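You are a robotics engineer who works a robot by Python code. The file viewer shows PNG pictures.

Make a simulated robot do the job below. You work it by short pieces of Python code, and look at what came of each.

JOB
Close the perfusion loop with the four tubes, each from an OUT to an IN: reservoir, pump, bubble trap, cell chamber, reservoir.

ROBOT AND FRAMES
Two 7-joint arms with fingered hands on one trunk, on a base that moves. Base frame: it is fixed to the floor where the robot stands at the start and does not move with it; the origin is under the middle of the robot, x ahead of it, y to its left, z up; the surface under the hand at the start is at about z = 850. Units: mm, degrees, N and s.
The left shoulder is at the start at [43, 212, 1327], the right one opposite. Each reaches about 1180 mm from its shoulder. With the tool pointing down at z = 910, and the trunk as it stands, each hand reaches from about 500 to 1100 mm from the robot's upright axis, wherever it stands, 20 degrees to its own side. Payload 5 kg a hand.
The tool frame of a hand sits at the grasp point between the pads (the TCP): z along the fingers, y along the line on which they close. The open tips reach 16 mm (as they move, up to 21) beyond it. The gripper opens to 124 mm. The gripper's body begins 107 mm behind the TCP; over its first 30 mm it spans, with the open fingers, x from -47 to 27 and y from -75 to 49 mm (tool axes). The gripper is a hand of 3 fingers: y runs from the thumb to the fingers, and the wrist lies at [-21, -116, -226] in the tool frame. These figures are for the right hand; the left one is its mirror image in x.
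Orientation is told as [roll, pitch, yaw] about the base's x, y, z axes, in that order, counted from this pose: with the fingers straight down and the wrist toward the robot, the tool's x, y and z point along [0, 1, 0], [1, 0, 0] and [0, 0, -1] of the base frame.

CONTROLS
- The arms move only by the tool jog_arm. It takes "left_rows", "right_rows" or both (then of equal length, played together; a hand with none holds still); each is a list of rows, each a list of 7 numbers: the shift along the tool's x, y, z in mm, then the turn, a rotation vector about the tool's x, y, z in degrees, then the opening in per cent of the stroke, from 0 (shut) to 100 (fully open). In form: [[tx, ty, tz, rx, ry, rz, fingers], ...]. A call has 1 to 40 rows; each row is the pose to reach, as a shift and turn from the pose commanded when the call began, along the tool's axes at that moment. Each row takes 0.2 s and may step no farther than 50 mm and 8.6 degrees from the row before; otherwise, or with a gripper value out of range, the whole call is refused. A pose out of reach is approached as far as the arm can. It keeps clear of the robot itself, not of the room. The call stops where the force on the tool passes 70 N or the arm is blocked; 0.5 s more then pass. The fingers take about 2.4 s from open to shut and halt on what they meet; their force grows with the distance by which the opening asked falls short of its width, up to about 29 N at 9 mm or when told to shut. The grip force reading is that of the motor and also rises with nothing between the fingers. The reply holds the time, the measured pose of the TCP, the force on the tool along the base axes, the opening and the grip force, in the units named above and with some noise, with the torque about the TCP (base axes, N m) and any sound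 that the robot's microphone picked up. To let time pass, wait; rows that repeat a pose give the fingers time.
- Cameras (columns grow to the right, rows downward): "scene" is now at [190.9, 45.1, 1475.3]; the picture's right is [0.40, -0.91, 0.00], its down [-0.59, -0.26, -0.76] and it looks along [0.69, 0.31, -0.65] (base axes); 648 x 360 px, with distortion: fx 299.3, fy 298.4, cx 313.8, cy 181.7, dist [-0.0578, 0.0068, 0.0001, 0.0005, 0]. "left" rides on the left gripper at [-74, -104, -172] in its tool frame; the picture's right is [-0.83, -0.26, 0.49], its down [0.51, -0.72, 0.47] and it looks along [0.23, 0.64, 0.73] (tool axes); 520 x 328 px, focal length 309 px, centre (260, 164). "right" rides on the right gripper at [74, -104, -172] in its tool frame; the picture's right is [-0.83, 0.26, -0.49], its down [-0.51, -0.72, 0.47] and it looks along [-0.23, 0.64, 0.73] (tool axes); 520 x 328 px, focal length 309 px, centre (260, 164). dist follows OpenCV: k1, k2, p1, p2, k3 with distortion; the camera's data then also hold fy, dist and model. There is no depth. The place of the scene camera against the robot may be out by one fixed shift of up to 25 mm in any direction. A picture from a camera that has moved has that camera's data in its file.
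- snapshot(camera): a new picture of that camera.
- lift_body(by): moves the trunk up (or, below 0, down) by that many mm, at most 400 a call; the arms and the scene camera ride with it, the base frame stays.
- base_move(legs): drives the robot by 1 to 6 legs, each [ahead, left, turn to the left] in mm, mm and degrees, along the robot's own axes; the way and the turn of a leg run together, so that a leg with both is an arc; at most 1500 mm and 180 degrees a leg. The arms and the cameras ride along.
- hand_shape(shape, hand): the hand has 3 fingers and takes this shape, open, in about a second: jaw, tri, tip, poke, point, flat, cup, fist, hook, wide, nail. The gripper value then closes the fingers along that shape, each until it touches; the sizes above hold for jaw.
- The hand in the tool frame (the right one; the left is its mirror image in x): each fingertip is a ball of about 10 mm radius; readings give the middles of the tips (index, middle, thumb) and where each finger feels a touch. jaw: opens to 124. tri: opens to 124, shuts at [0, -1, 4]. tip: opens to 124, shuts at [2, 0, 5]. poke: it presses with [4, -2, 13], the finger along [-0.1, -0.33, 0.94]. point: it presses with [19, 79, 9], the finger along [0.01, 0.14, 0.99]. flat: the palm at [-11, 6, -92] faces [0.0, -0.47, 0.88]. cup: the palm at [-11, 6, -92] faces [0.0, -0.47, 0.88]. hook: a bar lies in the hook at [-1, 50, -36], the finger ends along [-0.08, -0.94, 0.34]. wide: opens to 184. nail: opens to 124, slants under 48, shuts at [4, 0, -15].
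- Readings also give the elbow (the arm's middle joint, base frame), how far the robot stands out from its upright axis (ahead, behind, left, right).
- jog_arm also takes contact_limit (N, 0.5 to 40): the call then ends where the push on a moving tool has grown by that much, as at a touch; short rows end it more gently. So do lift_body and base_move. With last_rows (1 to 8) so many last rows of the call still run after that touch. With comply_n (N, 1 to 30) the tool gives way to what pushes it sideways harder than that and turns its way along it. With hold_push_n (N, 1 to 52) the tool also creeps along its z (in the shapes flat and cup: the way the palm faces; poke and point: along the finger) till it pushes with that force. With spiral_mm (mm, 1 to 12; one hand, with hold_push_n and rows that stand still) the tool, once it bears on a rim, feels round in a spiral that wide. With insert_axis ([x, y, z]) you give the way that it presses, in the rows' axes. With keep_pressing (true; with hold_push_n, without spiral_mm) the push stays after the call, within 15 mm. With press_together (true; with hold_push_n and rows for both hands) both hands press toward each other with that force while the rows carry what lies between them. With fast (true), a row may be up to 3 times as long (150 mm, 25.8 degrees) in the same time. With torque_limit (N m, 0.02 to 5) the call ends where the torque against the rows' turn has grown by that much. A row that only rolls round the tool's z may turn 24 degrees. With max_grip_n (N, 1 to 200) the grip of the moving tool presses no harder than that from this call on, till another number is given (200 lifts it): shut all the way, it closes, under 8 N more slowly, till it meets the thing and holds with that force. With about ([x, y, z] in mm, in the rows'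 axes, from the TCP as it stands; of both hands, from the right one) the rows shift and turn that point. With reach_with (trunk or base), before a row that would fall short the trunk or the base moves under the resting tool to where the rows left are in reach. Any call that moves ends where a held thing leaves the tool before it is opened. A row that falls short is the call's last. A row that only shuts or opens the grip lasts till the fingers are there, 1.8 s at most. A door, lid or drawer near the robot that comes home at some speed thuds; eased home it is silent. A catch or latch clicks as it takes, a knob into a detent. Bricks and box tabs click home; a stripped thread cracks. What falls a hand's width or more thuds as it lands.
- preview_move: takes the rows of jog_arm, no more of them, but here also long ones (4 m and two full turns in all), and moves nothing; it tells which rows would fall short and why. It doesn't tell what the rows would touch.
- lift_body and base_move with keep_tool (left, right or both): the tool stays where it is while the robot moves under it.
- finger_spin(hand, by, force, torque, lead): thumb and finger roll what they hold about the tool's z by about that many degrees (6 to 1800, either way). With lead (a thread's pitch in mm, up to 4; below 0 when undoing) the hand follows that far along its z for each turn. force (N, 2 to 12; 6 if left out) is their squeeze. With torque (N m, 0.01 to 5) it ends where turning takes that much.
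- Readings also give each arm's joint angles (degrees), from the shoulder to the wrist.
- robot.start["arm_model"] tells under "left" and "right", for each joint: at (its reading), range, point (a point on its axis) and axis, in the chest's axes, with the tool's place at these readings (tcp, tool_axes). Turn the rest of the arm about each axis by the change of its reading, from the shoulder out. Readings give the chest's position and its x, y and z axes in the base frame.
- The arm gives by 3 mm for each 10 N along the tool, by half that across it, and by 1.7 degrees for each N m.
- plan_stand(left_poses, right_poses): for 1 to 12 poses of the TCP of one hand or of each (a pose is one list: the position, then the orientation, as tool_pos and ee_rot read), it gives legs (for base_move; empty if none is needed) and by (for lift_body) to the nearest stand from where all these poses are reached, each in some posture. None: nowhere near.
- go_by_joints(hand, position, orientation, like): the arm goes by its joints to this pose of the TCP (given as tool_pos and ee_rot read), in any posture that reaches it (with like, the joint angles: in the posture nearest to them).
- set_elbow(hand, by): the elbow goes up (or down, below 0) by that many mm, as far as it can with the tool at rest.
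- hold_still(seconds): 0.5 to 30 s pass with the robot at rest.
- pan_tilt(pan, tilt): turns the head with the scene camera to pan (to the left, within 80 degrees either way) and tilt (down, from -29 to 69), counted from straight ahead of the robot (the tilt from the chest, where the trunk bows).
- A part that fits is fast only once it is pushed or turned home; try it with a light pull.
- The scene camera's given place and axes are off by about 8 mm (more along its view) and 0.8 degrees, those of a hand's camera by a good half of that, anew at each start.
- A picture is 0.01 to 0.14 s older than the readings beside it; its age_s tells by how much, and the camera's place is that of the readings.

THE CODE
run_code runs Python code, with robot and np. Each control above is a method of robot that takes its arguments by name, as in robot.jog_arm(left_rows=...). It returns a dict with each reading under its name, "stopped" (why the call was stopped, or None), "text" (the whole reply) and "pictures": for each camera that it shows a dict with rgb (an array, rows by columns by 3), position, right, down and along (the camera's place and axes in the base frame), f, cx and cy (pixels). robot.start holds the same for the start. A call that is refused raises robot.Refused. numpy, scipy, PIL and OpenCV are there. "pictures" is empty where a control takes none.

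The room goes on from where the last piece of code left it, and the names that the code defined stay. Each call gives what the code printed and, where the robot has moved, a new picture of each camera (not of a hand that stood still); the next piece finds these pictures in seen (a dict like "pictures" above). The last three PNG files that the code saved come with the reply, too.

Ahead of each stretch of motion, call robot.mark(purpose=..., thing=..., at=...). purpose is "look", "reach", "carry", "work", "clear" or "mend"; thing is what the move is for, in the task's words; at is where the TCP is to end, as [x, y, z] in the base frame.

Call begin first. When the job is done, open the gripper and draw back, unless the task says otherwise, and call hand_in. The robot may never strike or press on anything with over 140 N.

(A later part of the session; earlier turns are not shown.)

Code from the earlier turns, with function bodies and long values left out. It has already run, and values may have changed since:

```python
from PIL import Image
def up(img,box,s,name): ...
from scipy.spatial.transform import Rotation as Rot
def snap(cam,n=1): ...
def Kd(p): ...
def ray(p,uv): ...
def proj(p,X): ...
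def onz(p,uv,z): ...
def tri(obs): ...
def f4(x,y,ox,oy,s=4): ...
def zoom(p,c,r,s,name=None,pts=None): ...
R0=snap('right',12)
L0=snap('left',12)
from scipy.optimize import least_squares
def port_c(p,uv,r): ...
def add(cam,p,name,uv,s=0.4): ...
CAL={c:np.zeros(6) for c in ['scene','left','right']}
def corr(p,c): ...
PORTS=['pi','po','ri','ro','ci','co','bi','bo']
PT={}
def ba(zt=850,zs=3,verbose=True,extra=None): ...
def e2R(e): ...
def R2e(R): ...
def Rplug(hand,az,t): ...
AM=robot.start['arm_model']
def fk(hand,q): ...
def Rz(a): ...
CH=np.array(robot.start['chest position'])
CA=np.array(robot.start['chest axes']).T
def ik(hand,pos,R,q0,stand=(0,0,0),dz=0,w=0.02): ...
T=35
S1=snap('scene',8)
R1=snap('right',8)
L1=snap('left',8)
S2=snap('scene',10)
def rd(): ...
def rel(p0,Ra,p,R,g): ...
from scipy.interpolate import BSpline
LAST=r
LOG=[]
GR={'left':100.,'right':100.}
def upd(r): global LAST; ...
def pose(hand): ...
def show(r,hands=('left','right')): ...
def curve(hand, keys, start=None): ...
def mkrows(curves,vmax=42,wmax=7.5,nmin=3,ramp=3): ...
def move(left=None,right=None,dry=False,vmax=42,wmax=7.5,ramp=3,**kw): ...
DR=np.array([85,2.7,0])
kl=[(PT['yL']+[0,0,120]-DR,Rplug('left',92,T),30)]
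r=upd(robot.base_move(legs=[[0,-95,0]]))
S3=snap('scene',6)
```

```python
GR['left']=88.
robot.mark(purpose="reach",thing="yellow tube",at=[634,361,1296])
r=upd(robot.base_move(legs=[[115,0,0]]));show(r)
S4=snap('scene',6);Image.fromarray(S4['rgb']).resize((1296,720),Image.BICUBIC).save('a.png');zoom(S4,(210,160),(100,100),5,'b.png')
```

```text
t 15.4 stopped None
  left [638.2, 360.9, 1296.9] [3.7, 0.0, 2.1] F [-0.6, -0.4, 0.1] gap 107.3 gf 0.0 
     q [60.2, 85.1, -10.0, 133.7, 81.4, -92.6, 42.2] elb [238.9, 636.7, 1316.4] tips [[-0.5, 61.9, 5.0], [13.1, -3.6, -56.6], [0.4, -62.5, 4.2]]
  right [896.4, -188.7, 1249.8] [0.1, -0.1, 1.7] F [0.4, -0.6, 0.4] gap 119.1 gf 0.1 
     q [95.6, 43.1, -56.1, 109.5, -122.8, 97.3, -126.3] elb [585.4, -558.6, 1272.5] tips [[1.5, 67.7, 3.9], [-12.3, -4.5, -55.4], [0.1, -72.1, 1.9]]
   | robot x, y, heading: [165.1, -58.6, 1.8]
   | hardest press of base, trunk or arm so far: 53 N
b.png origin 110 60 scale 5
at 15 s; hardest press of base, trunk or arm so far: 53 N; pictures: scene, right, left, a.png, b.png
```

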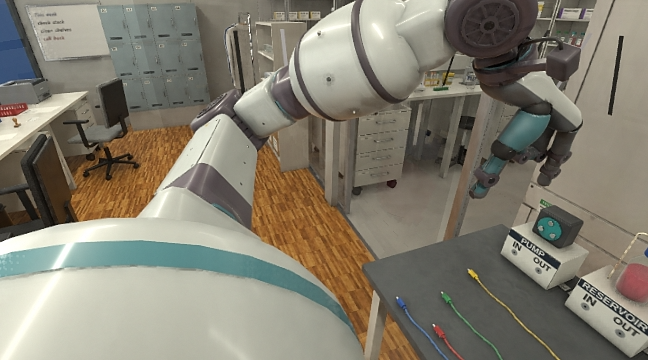

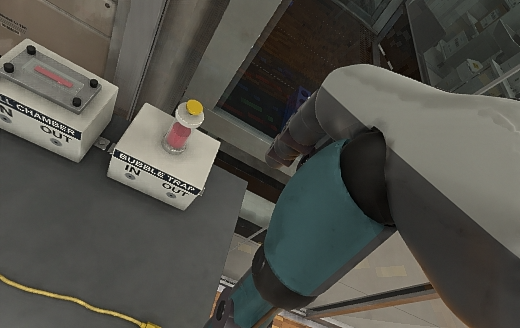

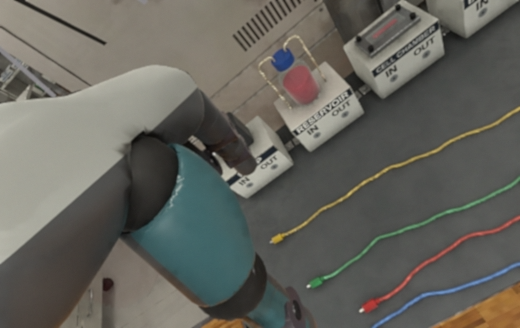

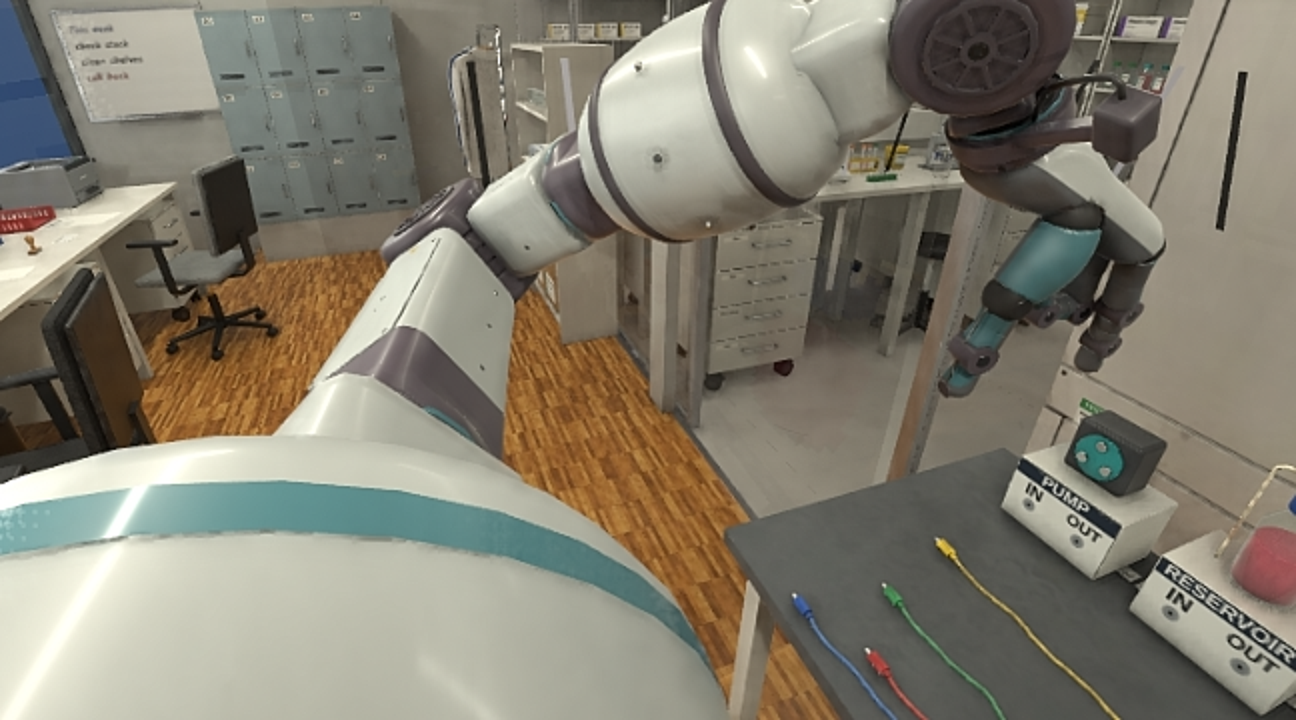

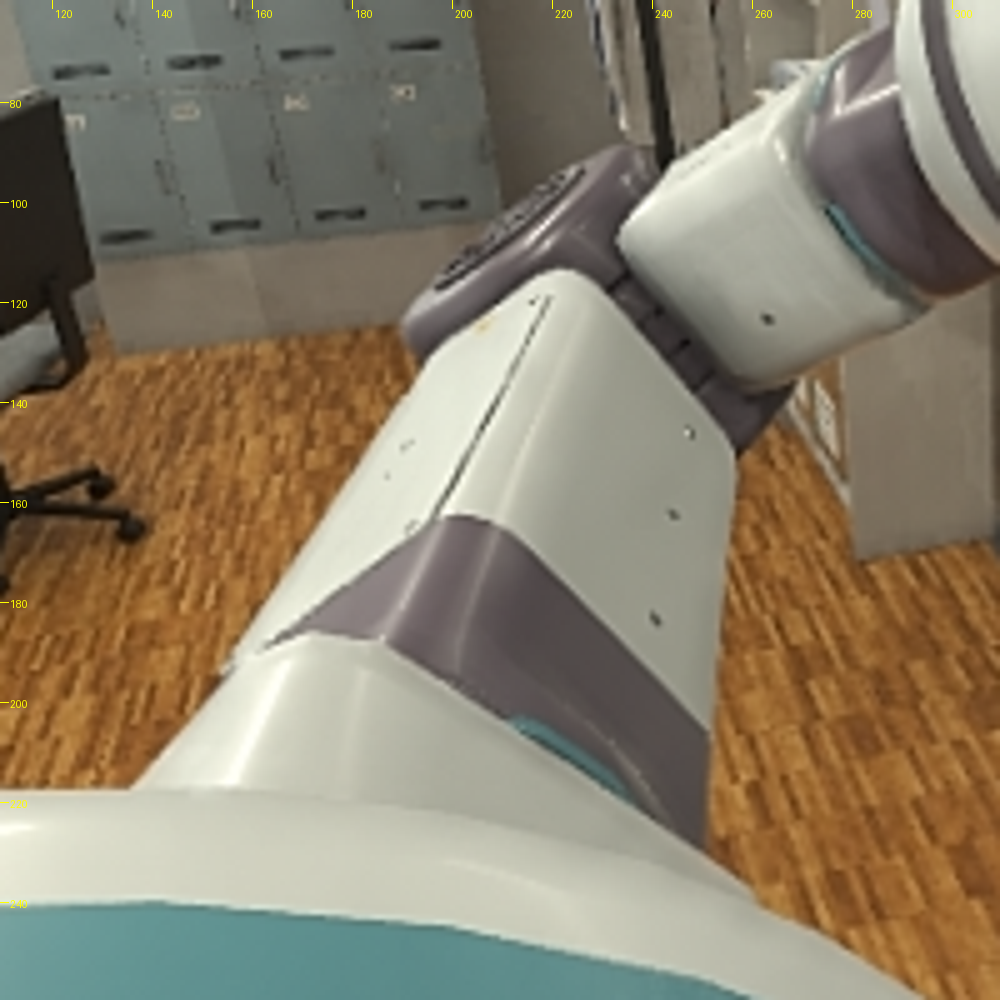

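```python
ims=[]
for p in (S2,S3,S4):
    im=zoom(p,(205,65),(80,65),4);ims.append(im)
W=Image.new('RGB',(640*3,520));[W.paste(im,(640*i,0)) for i,im in enumerate(ims)];W.save('a.png')
for p,uvs in ((S2,[(198,60),(208,100)]),(S3,[(204,62),(209,95)]),(S4,[(152,60),(166,125),(240,75)])):
    for uv in uvs:
        o,v=ray(corr(p,CAL['scene']),uv);print(uv,o,'x at y=700,800,900,1700',[round(o[0]+v[0]*(y-o[1])/v[1]) for y in (700,800,900,1700)])
```

```text
None origin 125 0 scale 4
None origin 125 0 scale 4
None origin 125 0 scale 4
(198, 60) [ 155.7  155.8 1502.3] x at y=700,800,900,1700 [91, 80, 68, -27]
(208, 100) [ 155.7  155.8 1502.3] x at y=700,800,900,1700 [97, 86, 75, -12]
(204, 62) [ 157.1   61.3 1504.8] x at y=700,800,900,1700 [92, 82, 72, -9]
(209, 95) [ 157.1   61.3 1504.8] x at y=700,800,900,1700 [91, 81, 71, -11]
(152, 60) [ 271.3   65.2 1504.8] x at y=700,800,900,1700 [115, 90, 66, -132]
(166, 125) [ 271.3   65.2 1504.8] x at y=700,800,900,1700 [112, 87, 62, -139]
(240, 75) [ 271.3   65.2 1504.8] x at y=700,800,900,1700 [272, 272, 272, 273]
at 15 s; hardest press of base, trunk or arm so far: 53 N; pictures: a.png
```

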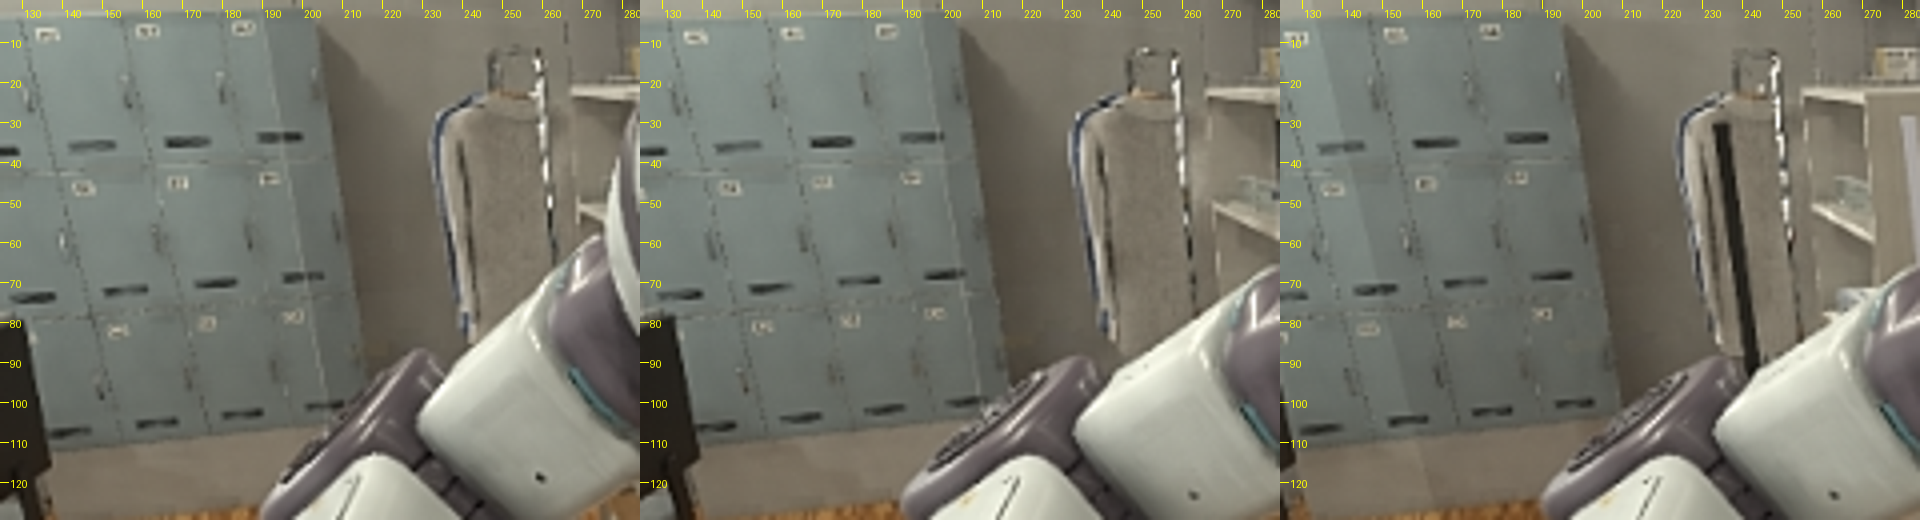

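```python
robot.mark(purpose="look",thing="room beside the right arm",at=[896,-189,1250])
r=upd(robot.pan_tilt(pan=-65,tilt=38))
S5=snap('scene',4);Image.fromarray(S5['rgb']).resize((1296,720),Image.BICUBIC).save('a.png')
```

```text
at 18 s; hardest press of base, trunk or arm so far: 53 N; pictures: scene, a.png
```

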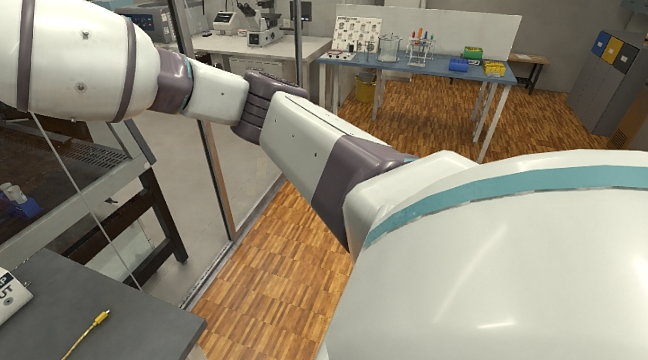

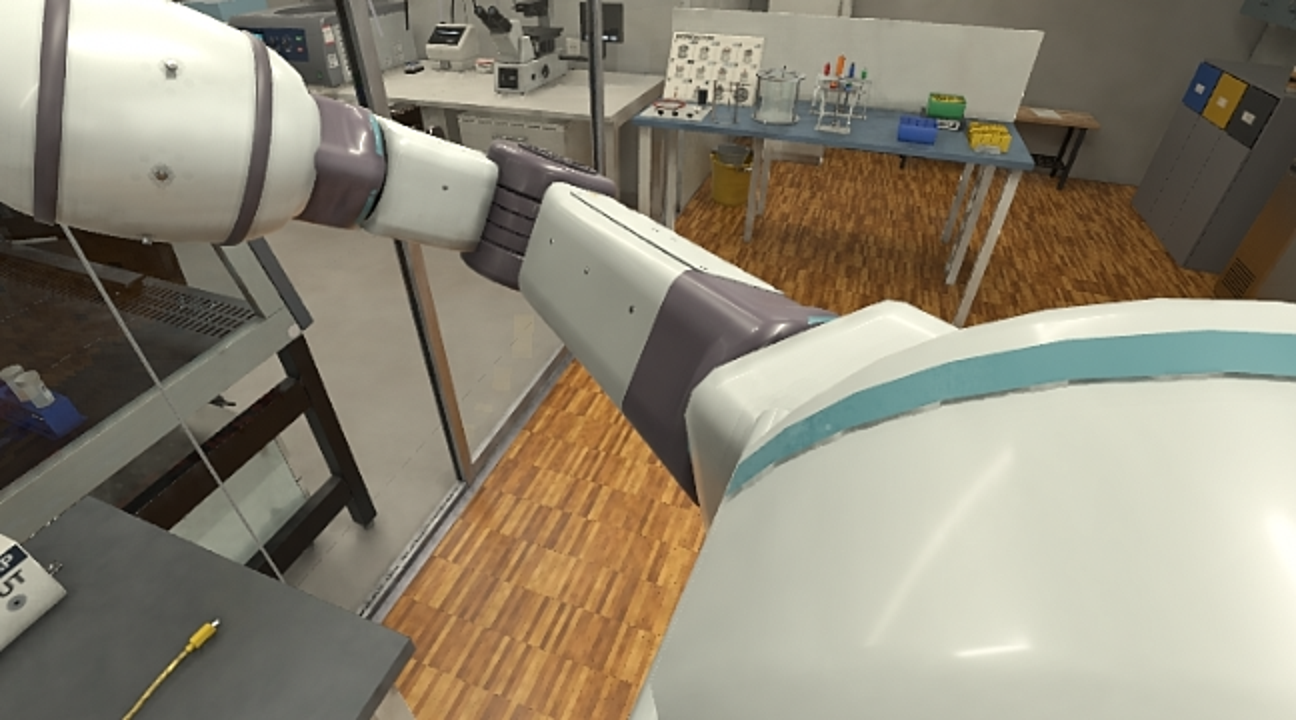

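```python
robot.mark(purpose="look",thing="tubes and ports",at=[896,-189,1250])
r=upd(robot.pan_tilt(pan=19,tilt=47))
S6=snap('scene',8);R6=snap('right',8);L6=snap('left',8)
def chest(): return np.array(LAST['chest position']),np.array(LAST['chest axes']).T
def ik2(hand,pos,R,q0,w=0.02,sh=(0,0,0)):
    c,A=chest();p=A.T@(np.array(pos)-c-sh);Rr=A.T@R;rg=np.array(AM[hand]['range']);mid=rg.mean(1);hw=(rg[:,1]-rg[:,0])/2
    def f(q):
        a,b,_=fk(hand,q);return np.r_[a-p,Rot.from_matrix(b@Rr.T).as_rotvec()*300,w*50*((q-mid)/hw)**4]
    s=least_squares(f,np.clip(q0,rg[:,0]+1,rg[:,1]-1),bounds=(rg[:,0],rg[:,1]));return s.x,np.linalg.norm(s.fun[:6]),np.min(np.minimum(s.x-rg[:,0],rg[:,1]-s.x)),c+sh+A@fk(hand,s.x)[2][3]
for hand,ks,ps,az in [('left',['yL','gL','rL','bL'],['pi','po','ri','ci'],92),('right',['yR','gR','rR','bR'],['ro','co','bi','bo'],-83)]:
    q=[70,55,-75,110,20,-80,50]
    for k in ks+ps:
        if k in ps: q=[55,45,-35,75,85,-60,-90]
        q,e,m,el=ik2(hand,PT[k]-([14,0,0] if k in ps else [0,0,-8]),Rplug(hand,6 if k in ps else az,T),q);print('  ',hand,k,np.round(q),round(e,1),round(m),el)
Rt=Rplug('right',-83,T);pt=PT['yR']+[0,0,120]
qg,e,m,el=ik2('right',pt,Rt,[70,55,-75,110,20,-80,50]);print(qg,e,m)
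q0=np.array(LAST['right_joint angles']);c,A=chest()
for s_ in np.linspace(0,1,11):
    a,b,pts=fk('right',q0+(qg-q0)*s_);f=lambda a:c+A@a;print(round(s_,1),f(a),f(pts[3]),f(pts[5]))
```

```text
left yL [ 59.  67. -61.  98.  19. -63.  36.] 0.0 46 [ 340.6  592.7 1180.7]
   left gL [ 50.  76. -62. 118.  13. -70.  49.] 0.0 26 [ 276.   619.2 1217.5]
   left rL [ 48.  76. -66. 130.   8. -82.  56.] 0.0 14 [ 272.5  617.9 1209.9]
   left bL [ 19.  90. -43. 129.   5. -67.  62.] 0.0 15 [ 210.7  638.  1303.5]
   left pi [  62.   46.  -23.   47.   94.  -72. -123.] 0.0 43 [ 455.7  499.6 1109.3]
   left po [  58.   45.  -24.   59.   92.  -67. -113.] 0.0 48 [ 440.4  495.1 1086.3]
   left ri [ 57.  43. -31.  71.  86. -59. -99.] 0.0 56 [ 444.5  479.2 1069.5]
   left ci [ 65.  36. -49.  79.  75. -48. -76.] 0.0 59 [ 502.6  428.3 1073.1]
   right yR [ 87.  39. -97. 106.  21. -91.  60.] 0.0 24 [ 588.6 -524.6 1184.6]
   right gR [ 105.    7. -122.  106.   45.  -98.   92.] 0.0 17 [ 690.5 -276.4 1290. ]
   right rR [ 106.   15. -125.  116.   41.  -99.   96.] 0.0 16 [ 684.4 -343.8 1295.6]
   right bR [ 109.   -2. -127.  114.   53. -100.  108.] 0.0 15 [ 688.5 -204.7 1320.8]
   right ro [ 84.  -2. -81.  53.  69. -34. -53.] 0.0 21 [ 651.6 -196.4 1148.2]
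   right co [ 76.  17. -66.  70.  70. -43. -66.] 0.0 40 [ 620.8 -363.1 1097.4]
   right bi [ 71.  26. -56.  72.  76. -48. -78.] 0.0 49 [ 586.3 -432.  1079.5]
   right bo [ 68.  29. -50.  71.  80. -52. -87.] 0.0 52 [ 566.9 -463.1 1074.1]
[ 104.2   39.8 -105.9  112.9   34.1  -92.    63.3] 0.0017843598544971825 22.954127271635187
0.0 [ 898.4 -189.3 1250.7] [ 588.2 -557.5 1274.3] [ 782.8 -214.4 1475.9]
0.1 [ 866.3  -67.3 1243.2] [ 591.1 -554.1 1276.6] [ 785.  -194.5 1448. ]
0.2 [ 824.2   27.5 1272.5] [ 593.9 -550.9 1278.8] [ 785.6 -176.9 1419. ]
0.3 [ 805.3   83.6 1324.7] [ 596.5 -547.8 1281.1] [ 784.8 -161.6 1389.2]
0.4 [ 827.2  101.3 1370.4] [ 598.9 -544.9 1283.3] [ 782.5 -148.8 1358.7]
0.5 [ 883.3   87.4 1380.1] [ 601.1 -542.2 1285.6] [ 778.8 -138.6 1327.8]
0.6 [ 948.1   49.5 1338.9] [ 603.1 -539.7 1287.9] [ 773.9 -131.  1296.7]
0.7 [ 991.7   -5.9 1253.3] [ 605.  -537.4 1290.3] [ 767.8 -126.1 1265.5]
0.8 [ 993.7  -73.6 1146.3] [ 606.7 -535.3 1292.8] [ 760.5 -123.9 1234.6]
0.9 [ 950.3 -148.5 1046.3] [ 608.2 -533.4 1295.3] [ 752.2 -124.4 1204.1]
1.0 [ 871.5 -224.6  977.3] [ 609.6 -531.7 1297.9] [ 742.9 -127.7 1174.3]
at 20 s; hardest press of base, trunk or arm so far: 53 N; pictures: scene
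```

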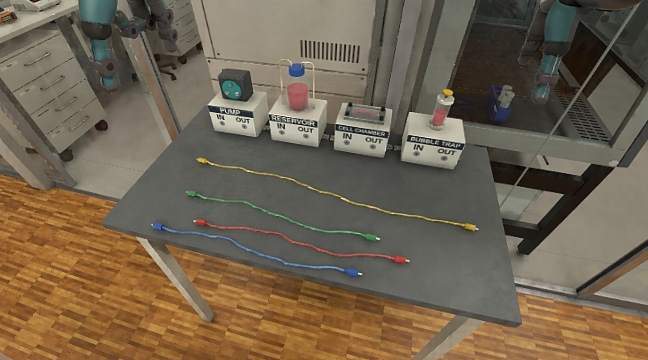

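```python
robot.mark(purpose="reach",thing="yellow tube, right plug",at=[float(a) for a in pt])
try:
    r=upd(robot.go_by_joints(hand='right',position=[float(a) for a in pt],orientation=[float(a) for a in R2e(Rt)],like=[95,44,-98,114,28,-90,58]));show(r)
    kl=[(PT['yL']+[0,0,120],Rplug('left',92,T),36)]
    robot.mark(purpose="reach",thing="yellow tube, left plug",at=[float(a) for a in kl[0][0]])
    if not r['stopped']: r=move(left=kl)
except robot.Refused as e: print('refused',e)
```

```text
t 26.0 stopped None
  left [639.5, 360.0, 1297.8] [3.7, 0.0, 2.1] F [0.2, 0.1, 0.4] gap 107.3 gf 0.0 
     q [60.3, 85.1, -10.0, 133.6, 81.4, -92.7, 42.2] elb [241.0, 638.9, 1318.7] tips [[-0.5, 61.9, 5.0], [13.1, -3.6, -56.6], [0.4, -62.5, 4.2]]
  right [871.2, -223.5, 978.5] [-34.8, -0.4, 7.0] F [0.0, 0.4, 0.1] gap 118.8 gf 0.0 
     q [93.5, 41.2, -92.7, 113.0, 28.3, -96.6, 55.8] elb [592.6, -541.2, 1235.2] tips [[1.5, 67.7, 3.9], [-12.3, -4.5, -55.4], [0.1, -72.1, 1.9]]
   | robot x, y, heading: [165.1, -58.5, 1.8]
   | hardest press of base, trunk or arm so far: 53 N
t 29.2 stopped None
  left [846.1, 547.2, 975.9] [35.0, 0.1, 1.8] F [-0.5, -0.7, 0.2] gap 42.0 gf 0.0 
     q [47.8, 65.4, -34.4, 104.4, 24.0, -73.6, 20.2] elb [321.2, 589.4, 1153.0] tips [[-0.5, 32.0, 5.0], [13.1, -3.6, -56.6], [0.1, -32.4, 4.1]]
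   | left joints allow a turn about the tool's z of: [200.0, -210.0]
   | robot x, y, heading: [165.1, -58.5, 1.8]
   | hardest press of base, trunk or arm so far: 53 N
at 29 s; hardest press of base, trunk or arm so far: 53 N; pictures: scene, right, left
```

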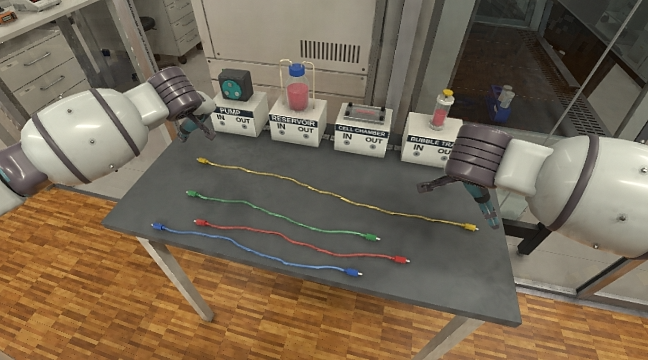

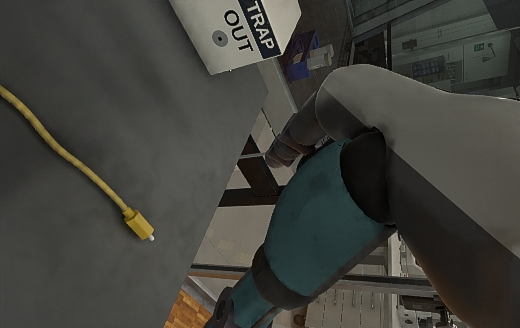

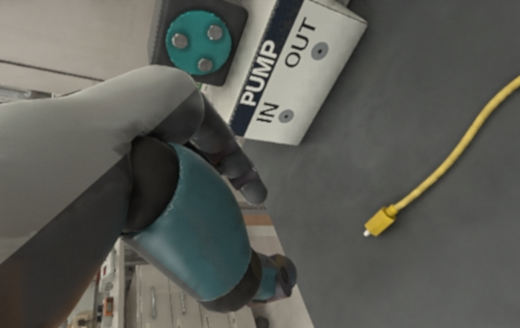

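```python
R7=snap('right',10);L7=snap('left',10)
def addports(cam,p,names,s=0.3,quiet=False):
    pc=corr(p,CAL[cam])
    for k in names:
        uv=proj(pc,PT[k])[0];dep=np.linalg.norm(PT[k]-pc['position']);rr=max(3,10*p['f']/dep)
        u2=port_c(p,uv,rr)
        if not quiet: print(cam,k,uv,u2,round(rr,1))
        add(cam,p,k,u2,s)
addports('scene',S1,PORTS);addports('scene',S6,PORTS)
addports('right',R1,['ro','ci','co','bi','bo']);addports('left',L1,['pi','po','ri','ro','ci','co'])
addports('right',R6,['co','bi','bo']);addports('left',L6,['pi','po','ri','ro','ci','co'])
addports('right',R7,['bo']);addports('left',L7,['pi','po'])
zoom(R7,(139,223),(26,26),18,'a.png');zoom(L7,(380,221),(26,26),18,'b.png')
```

```text
scene pi [162.8 142.1] [162.6 141.8] 3
scene po [187.  140.6] [186.8 140.3] 3
scene ri [226.6 138.3] [226.2 138. ] 3
scene ro [250.9 137. ] [250.5 136.8] 3
scene ci [290.3 134.9] [289.8 134.6] 3
scene co [314.3 133.7] [313.8 133.4] 3
scene bi [352.9 131.8] [352.3 131.4] 3
scene bo [376.3 130.7] [375.7 130.4] 3
scene pi [221.6 123.1] [221.8 122.9] 3
scene po [243.7 126.4] [243.9 126.3] 3
scene ri [281.3 132.3] [281.4 132.1] 3.1
scene ro [305.4 136. ] [305.5 135.9] 3.2
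scene ci [346.2 142.5] [346.3 142.2] 3.2
scene co [372.2 146.7] [372.3 146.4] 3.2
scene bi [416.  153.8] [416.1 153.4] 3.2
scene bo [443.6 158.3] [443.7 158. ] 3.2
right ro [32.8 71.9] [31.5 71.3] 4.3
right ci [103.3 108.2] [102.2 107.7] 4.6
right co [142.5 128.4] [141.8 127.9] 4.6
right bi [200.8 158.3] [200.2 157.8] 4.6
right bo [233.4 175.2] [233.1 174.8] 4.6
left pi [256.6 141.8] [256.2 141.4] 3.5
left po [279.4 125.5] [279.2 125.2] 3.5
left ri [318.4  97.8] [318.1  97.6] 3.5
left ro [343.5  80. ] [343.4  79.7] 3.5
left ci [386.3  49.6] [386.2  49.4] 3.4
left co [414.  30.] [413.9  29.8] 3.3
right co [ 56.1 143.6] [ 55.5 141.9] 4.9
right bi [130.2 177.5] [129.5 176.1] 5.1
right bo [171.1 196.3] [170.5 195. ] 5.1
left pi [249.8 184.8] [249.4 184.7] 3.9
left po [274.3 166.6] [274.  166.5] 4.0
left ri [317.  135.2] [316.6 134.9] 4.1
left ro [345.  114.4] [344.8 114.1] 4.1
left ci [394.   78.4] [393.5  78. ] 4.0
left co [426.4  54.5] [425.9  54.1] 3.9
right bo [219.8  37. ] [219.6  38.1] 8.1
left pi [286.8 116.1] [285.8 115.8] 8.6
left po [320.3  50.4] [319.5  50.6] 9.2
a.png origin 113 197 scale 18
b.png origin 354 195 scale 18
at 29 s; hardest press of base, trunk or arm so far: 53 N; pictures: a.png, b.png
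```

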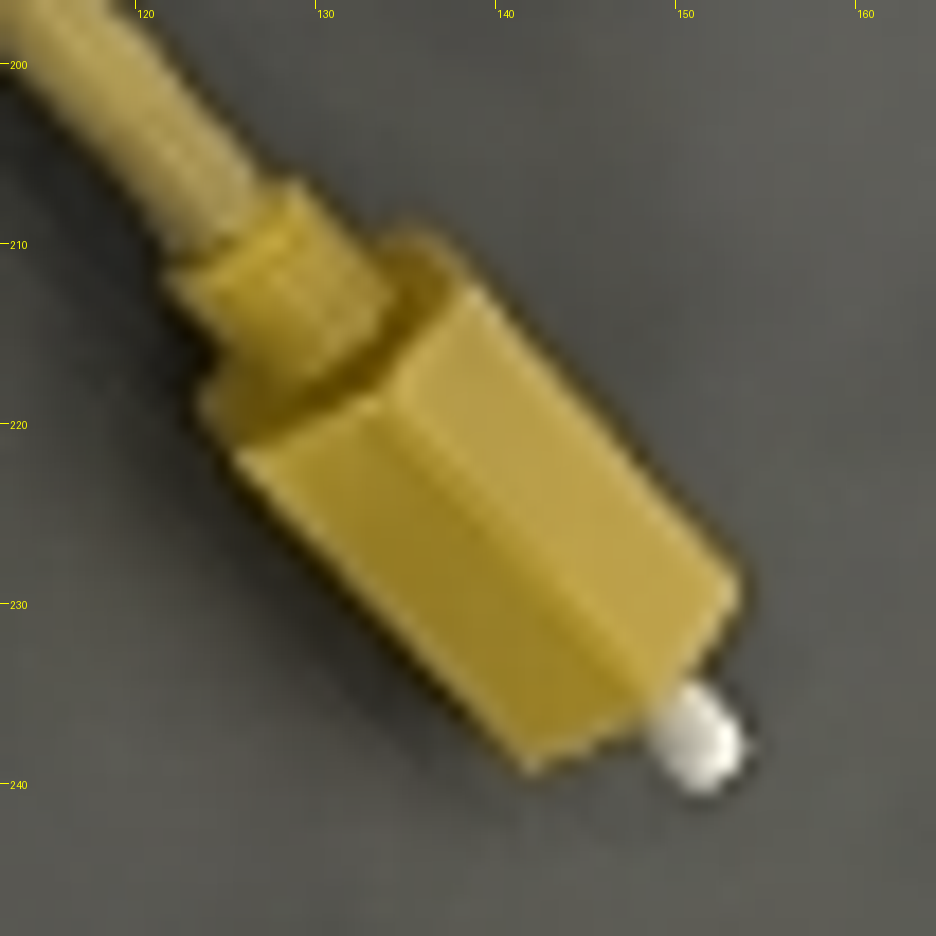

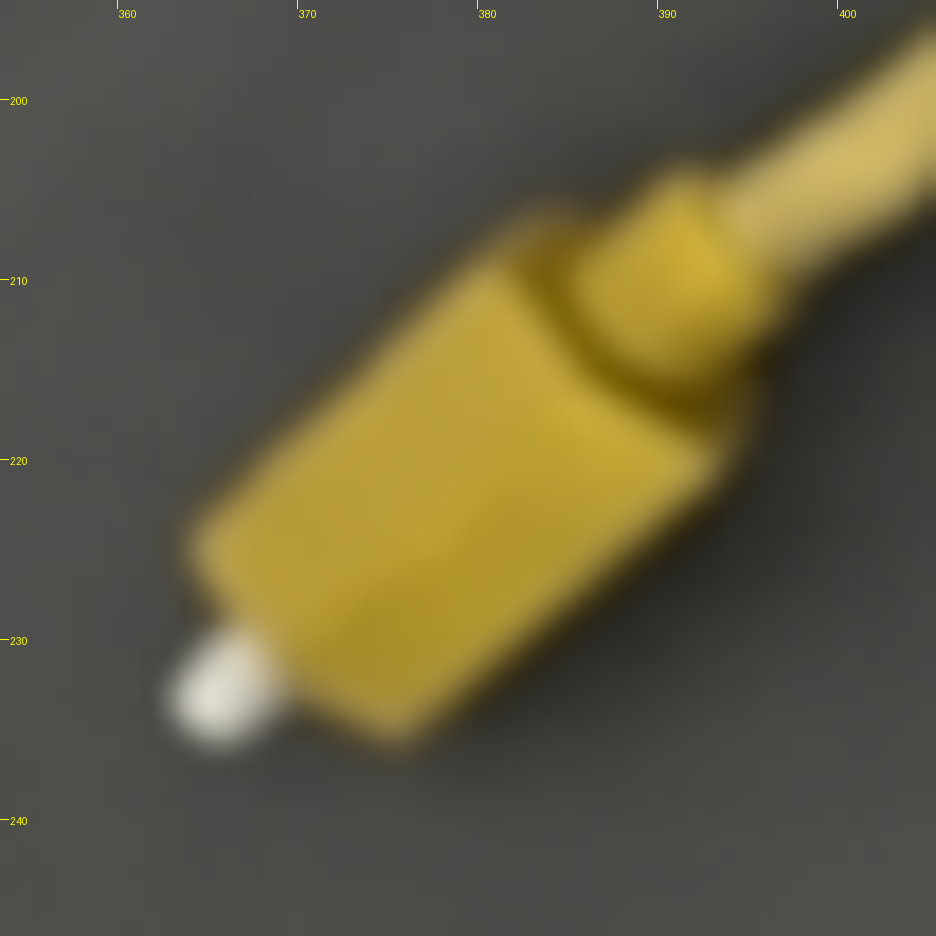

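```python
s=ba(verbose=False)
def zp(x,y,ox,oy,s): return np.array([(x+.5)/s+ox-.5,(y+.5)/s+oy-.5])
def fitc(p,pts,c0,az0,side):
    def X(x):
        c=np.r_[x[:2],857.];d=np.array([np.cos(np.radians(x[2])),np.sin(np.radians(x[2])),0]);n=np.array([-d[1],d[0],0])*side;Z=np.array([0,0,1.]);L,Rr,tl=x[3:6]
        f=lambda a,ang:c+d*a*L/2+Rr*(np.cos(np.radians(ang))*n+np.sin(np.radians(ang))*Z)
        return dict(rn=f(-1,60),rf=f(-1,120),ff=f(1,120),mr=f(-1,0),mf=f(1,0),tip=c+d*(L/2+tl))
    def res(x): P=X(x);return np.concatenate([proj(p,P[k])[0]-uv for k,uv in pts.items()])
    s=least_squares(res,[*c0[:2],az0,24,7.5,8]);print(s.x,np.round(s.fun,1));return s.x
pr={k:zp(*v,113,197,18) for k,v in dict(rn=(385,403),rf=(478,285),ff=(742,585),mr=(236,455),mf=(533,772),tip=(705,752)).items()}
pl={k:zp(*v,354,195,18) for k,v in dict(rn=(585,385),rf=(490,265),ff=(187,548),mr=(720,468),mf=(397,742),tip=(215,700)).items()}
xr=fitc(corr(R7,CAL['right']),pr,PT['yR'],-83,-1);xl=fitc(corr(L7,CAL['left']),pl,PT['yL'],92,1)
add('right',R7,'yR',proj(corr(R7,CAL['right']),np.r_[xr[:2],857])[0],0.4);add('left',L7,'yL',proj(corr(L7,CAL['left']),np.r_[xl[:2],857])[0],0.4)
s=ba()
```

```text
[ 881.7 -227.3  -88.    23.1    7.4    8.3] [-0.1 -0.2 -0.2 -0.3  0.1  0.2  0.4  0.4 -0.2 -0.1  0.  -0. ]
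[854.6 548.5  91.7  23.6   7.4   8.2] [-0.3  0.5  0.3 -0.3  0.1 -0.1 -0.  -0.2 -0.1  0.1  0.1  0.1]
cost 23.968109873021177 g [849.72 888.58  80.2 ]
scene [ 0.27 -0.02  0.2  -2.16 -6.65 -7.46]
left [-0.06 -0.27 -0.29 -4.12  0.69  4.64]
right [ 0.51 -0.11 -0.41  9.58 -0.41  2.01]
bL [607.  510.7 856.3]
bR [662.8  17.8 856.2]
bi [1078.   -59.6  888.6]
bo [1086.9 -139.3  888.5]
ci [1054.3  149.9  888.6]
co [1063.2   70.2  888.6]
gL [731.  495.4 856.3]
gR [767.1  -0.1 856.1]
pi [1007.9  567.9  888.6]
po [1016.5  488.1  888.6]
rL [657.7 414.6 856.2]
rR [730.9 -78.5 856.3]
ri [1031.   359.   888.6]
ro [1039.5  279.3  888.6]
yL [855.1 549.7 856.2]
yR [ 882.4 -228.1  856.2]
at 29 s; hardest press of base, trunk or arm so far: 53 N; pictures: none, as the robot has not moved
```

```python
def camtool(p,rr,h):
    P=np.array(rr[h+'_tool_pos']);R=e2R(rr[h+'_ee_rot']);return R.T@(p['position']-P),R.T@np.array([p['right'],p['down'],p['along']]).T
with np.printoptions(precision=3):
    for h,p,rr in [('right',R0,robot.start),('right',R7,LAST),('left',L0,robot.start),('left',L7,LAST)]:
        a,b=camtool(p,rr,h);print(h,a,b.T.ravel())
    for i in range(4): p=snap('right');print(p['position'],p['along'])
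def ballpts(p,c,rad=10):
    v=c-p['position'];v/=np.linalg.norm(v);a=np.cross(v,[0,0,1.]);a/=np.linalg.norm(a);b=np.cross(v,a)
    return proj(p,[c+rad*(np.cos(t)*a+np.sin(t)*b) for t in np.linspace(0,2*np.pi,24,endpoint=False)])
for h,p,nm in [('right',R7,'a.png'),('left',L7,'b.png')]:
    P,R=pose(h);c=P+R@np.array(LAST[h+'_fingertips'][0]);pc=corr(p,CAL[h])
    print(h,proj(p,c),proj(pc,c))
    q=dict(p);q['rgb']=(255*(p['rgb']/255.)**0.6).astype(np.uint8)
    zoom(q,proj(pc,c)[0],(36,36),12,nm,pts=ballpts(pc,c))
```

```text
right [  71.6   -105.401 -172.116] [-0.83   0.261 -0.493 -0.507 -0.721  0.473 -0.232  0.642  0.73 ]
right [  73.832 -104.377 -169.999] [-0.831  0.26  -0.492 -0.506 -0.722  0.473 -0.232  0.642  0.731]
left [ -74.401 -104.099 -172.652] [-0.829 -0.264  0.492  0.508 -0.722  0.469  0.232  0.64   0.733]
left [ -73.775 -103.705 -171.195] [-0.829 -0.262  0.493  0.508 -0.721  0.471  0.232  0.642  0.731]
[ 748.2  -79.5 1075.6] [ 0.712 -0.525 -0.466]
[ 748.2  -79.5 1075.6] [ 0.712 -0.525 -0.466]
[ 748.2  -79.5 1075.6] [ 0.712 -0.525 -0.466]
[ 748.2  -79.5 1075.6] [ 0.712 -0.525 -0.466]
right [[283.6 157.5]] [[272.7 160.8]]
a.png origin 237 125 scale 12
left [[247.5 193.8]] [[254.1 193.1]]
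b.png origin 218 157 scale 12
at 29 s; hardest press of base, trunk or arm so far: 53 N; pictures: a.png, b.png
```

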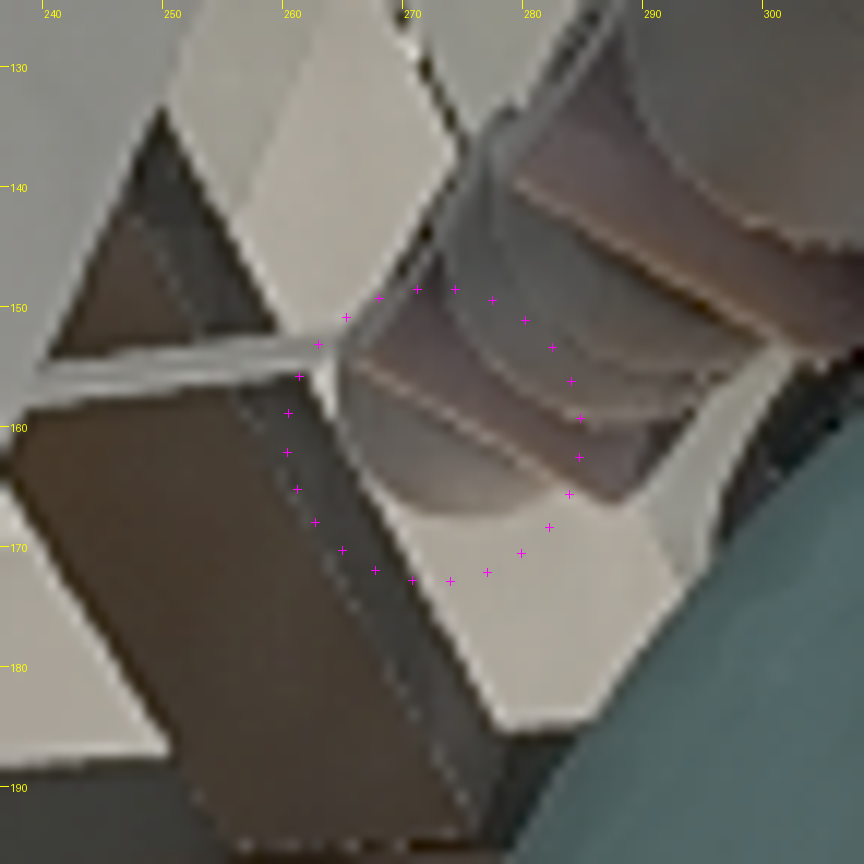

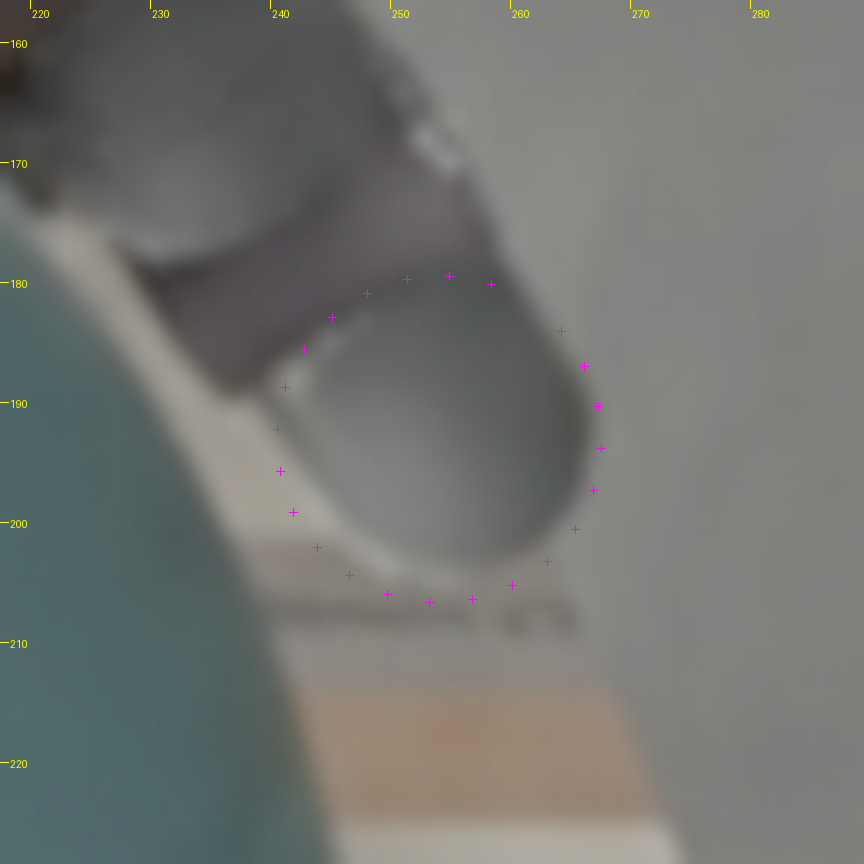

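```python
MNT={}
for h,sg in (('right',1),('left',-1)):
    A=np.array([[-0.8305,0.2615*sg,-0.492*sg],[-0.507*sg,-0.722,0.472],[-0.2315*sg,0.642,0.731]]).T
    U,_,Vt=np.linalg.svd(A);MNT[h]=(np.array([74.*sg,-104,-172]),U@Vt)
def toolof(p,h):
    A=np.array([p['right'],p['down'],p['along']]).T;U,_,Vt=np.linalg.svd(A);R=U@Vt@MNT[h][1].T
    return p['position']-R@MNT[h][0],R
def pose(h): return toolof(snap(h),h)
def tipres(C,X,g):
    r=[]
    for h,p,tp,uv in TIPOBS:
        P,R=toolof(p,h);r+=list((proj(corr(p,C[h]),P+R@np.array(tp))[0]-uv)/1.5)
    return r
TIPOBS=[('right',R7,[1.5,67.7,3.9],(275,156.5)),('left',L7,[-0.5,32,5],(254.5,191.5))]
s=ba(extra=tipres)
for h in ('left','right'): P,R=pose(h);print(h,P,R2e(R))
GP={'right':np.array([1.,0,4.7]),'left':np.array([-0.5,0,4.7])}
def grasp_pose(h,c,az,zball,back=1.0,t=None):
    R=Rplug(h,az,T if t is None else t);d=np.array([np.cos(np.radians(az)),np.sin(np.radians(az)),0])
    g=np.array([c[0],c[1],zball])-back*d;return g-R@GP[h],R
pl_,Rl=grasp_pose('left',PT['yL'],91.7,860+35);pr_,Rr=grasp_pose('right',PT['yR'],-88,860+35)
robot.mark(purpose="reach",thing="yellow tube, both plugs",at=[float(a) for a in pr_])
r=move(left=[(pl_,Rl,32)],right=[(pr_,Rr,32)])
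for h,tp in (('left',pl_),('right',pr_)): P,R=pose(h);print(h,P,R2e(R),'target',tp)
R8=snap('right',8);L8=snap('left',8)
zoom(R8,proj(corr(R8,CAL['right']),PT['yR'])[0],(32,32),14,'a.png');zoom(L8,proj(corr(L8,CAL['left']),PT['yL'])[0],(32,32),14,'b.png')
```

```text
cost 28.92917199917531 g [849.54 888.31  80.21]
scene [ 0.33  0.03  0.25 -3.15 -4.26 -7.74]
left [-0.09 -0.25 -0.23 -3.62  1.33  3.56]
right [ 0.52  0.02 -0.33  7.71  1.83  0.4 ]
bL [605.6 510.6 856.1]
bR [660.6  17.8 856. ]
bi [1075.7  -59.9  888.3]
bo [1084.5 -139.8  888.3]
ci [1052.3  149.5  888.3]
co [1061.2   69.8  888.3]
gL [729.6 495.1 856.1]
gR [764.9  -0.1 856. ]
pi [1006.6  567.5  888.3]
po [1015.1  487.8  888.3]
rL [656.1 414.3 856. ]
rR [728.5 -78.4 856.1]
ri [1029.5  358.5  888.3]
ro [1037.8  278.8  888.4]
yL [853.7 549.4 856. ]
yR [ 879.4 -228.1  856. ]
left [846.4 547.9 975.6] [35.1  0.1  1.8]
right [ 871.  -224.7  977. ] [-34.9  -0.2   7. ]
t 32.0 stopped None
  left [854.2, 545.8, 900.0] [35.0, 0.1, 1.8] F [-0.3, -1.0, 0.3] gap 41.2 gf 0.0 
     q [44.8, 61.8, -36.8, 99.4, 18.5, -68.4, 22.9] elb [322.4, 575.8, 1126.2] tips [[-1.1, 29.6, 4.9], [13.1, -3.6, -56.6], [-0.1, -30.7, 3.9]]
  right [879.7, -224.7, 899.5] [-35.0, 0.2, 2.2] F [0.3, 0.4, -0.3] gap 38.9 gf 0.1 
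     q [88.2, 37.9, -94.8, 105.8, 24.4, -95.2, 60.5] elb [597.8, -519.0, 1195.7] tips [[0.8, 28.5, 5.2], [-12.6, -4.5, -57.2], [0.5, -29.8, 3.8]]
   | left joints allow a turn about the tool's z of: [200.0, -200.0]
   | right joints allow a turn about the tool's z of: [100.0, -230.0]
   | robot x, y, heading: [165.1, -58.5, 1.8]
   | hardest press of base, trunk or arm so far: 53 N
left [854.5 547.  900.3] [35.1  0.2  1.9] target [853.8 546.2 899.1]
right [ 878.6 -225.   899.8] [-35.    0.2   2.3] target [ 879.3 -225.3  899.4]
a.png origin 173 198 scale 14
b.png origin 281 198 scale 14
at 32 s; hardest press of base, trunk or arm so far: 53 N; pictures: scene, right, left, a.png, b.png
```

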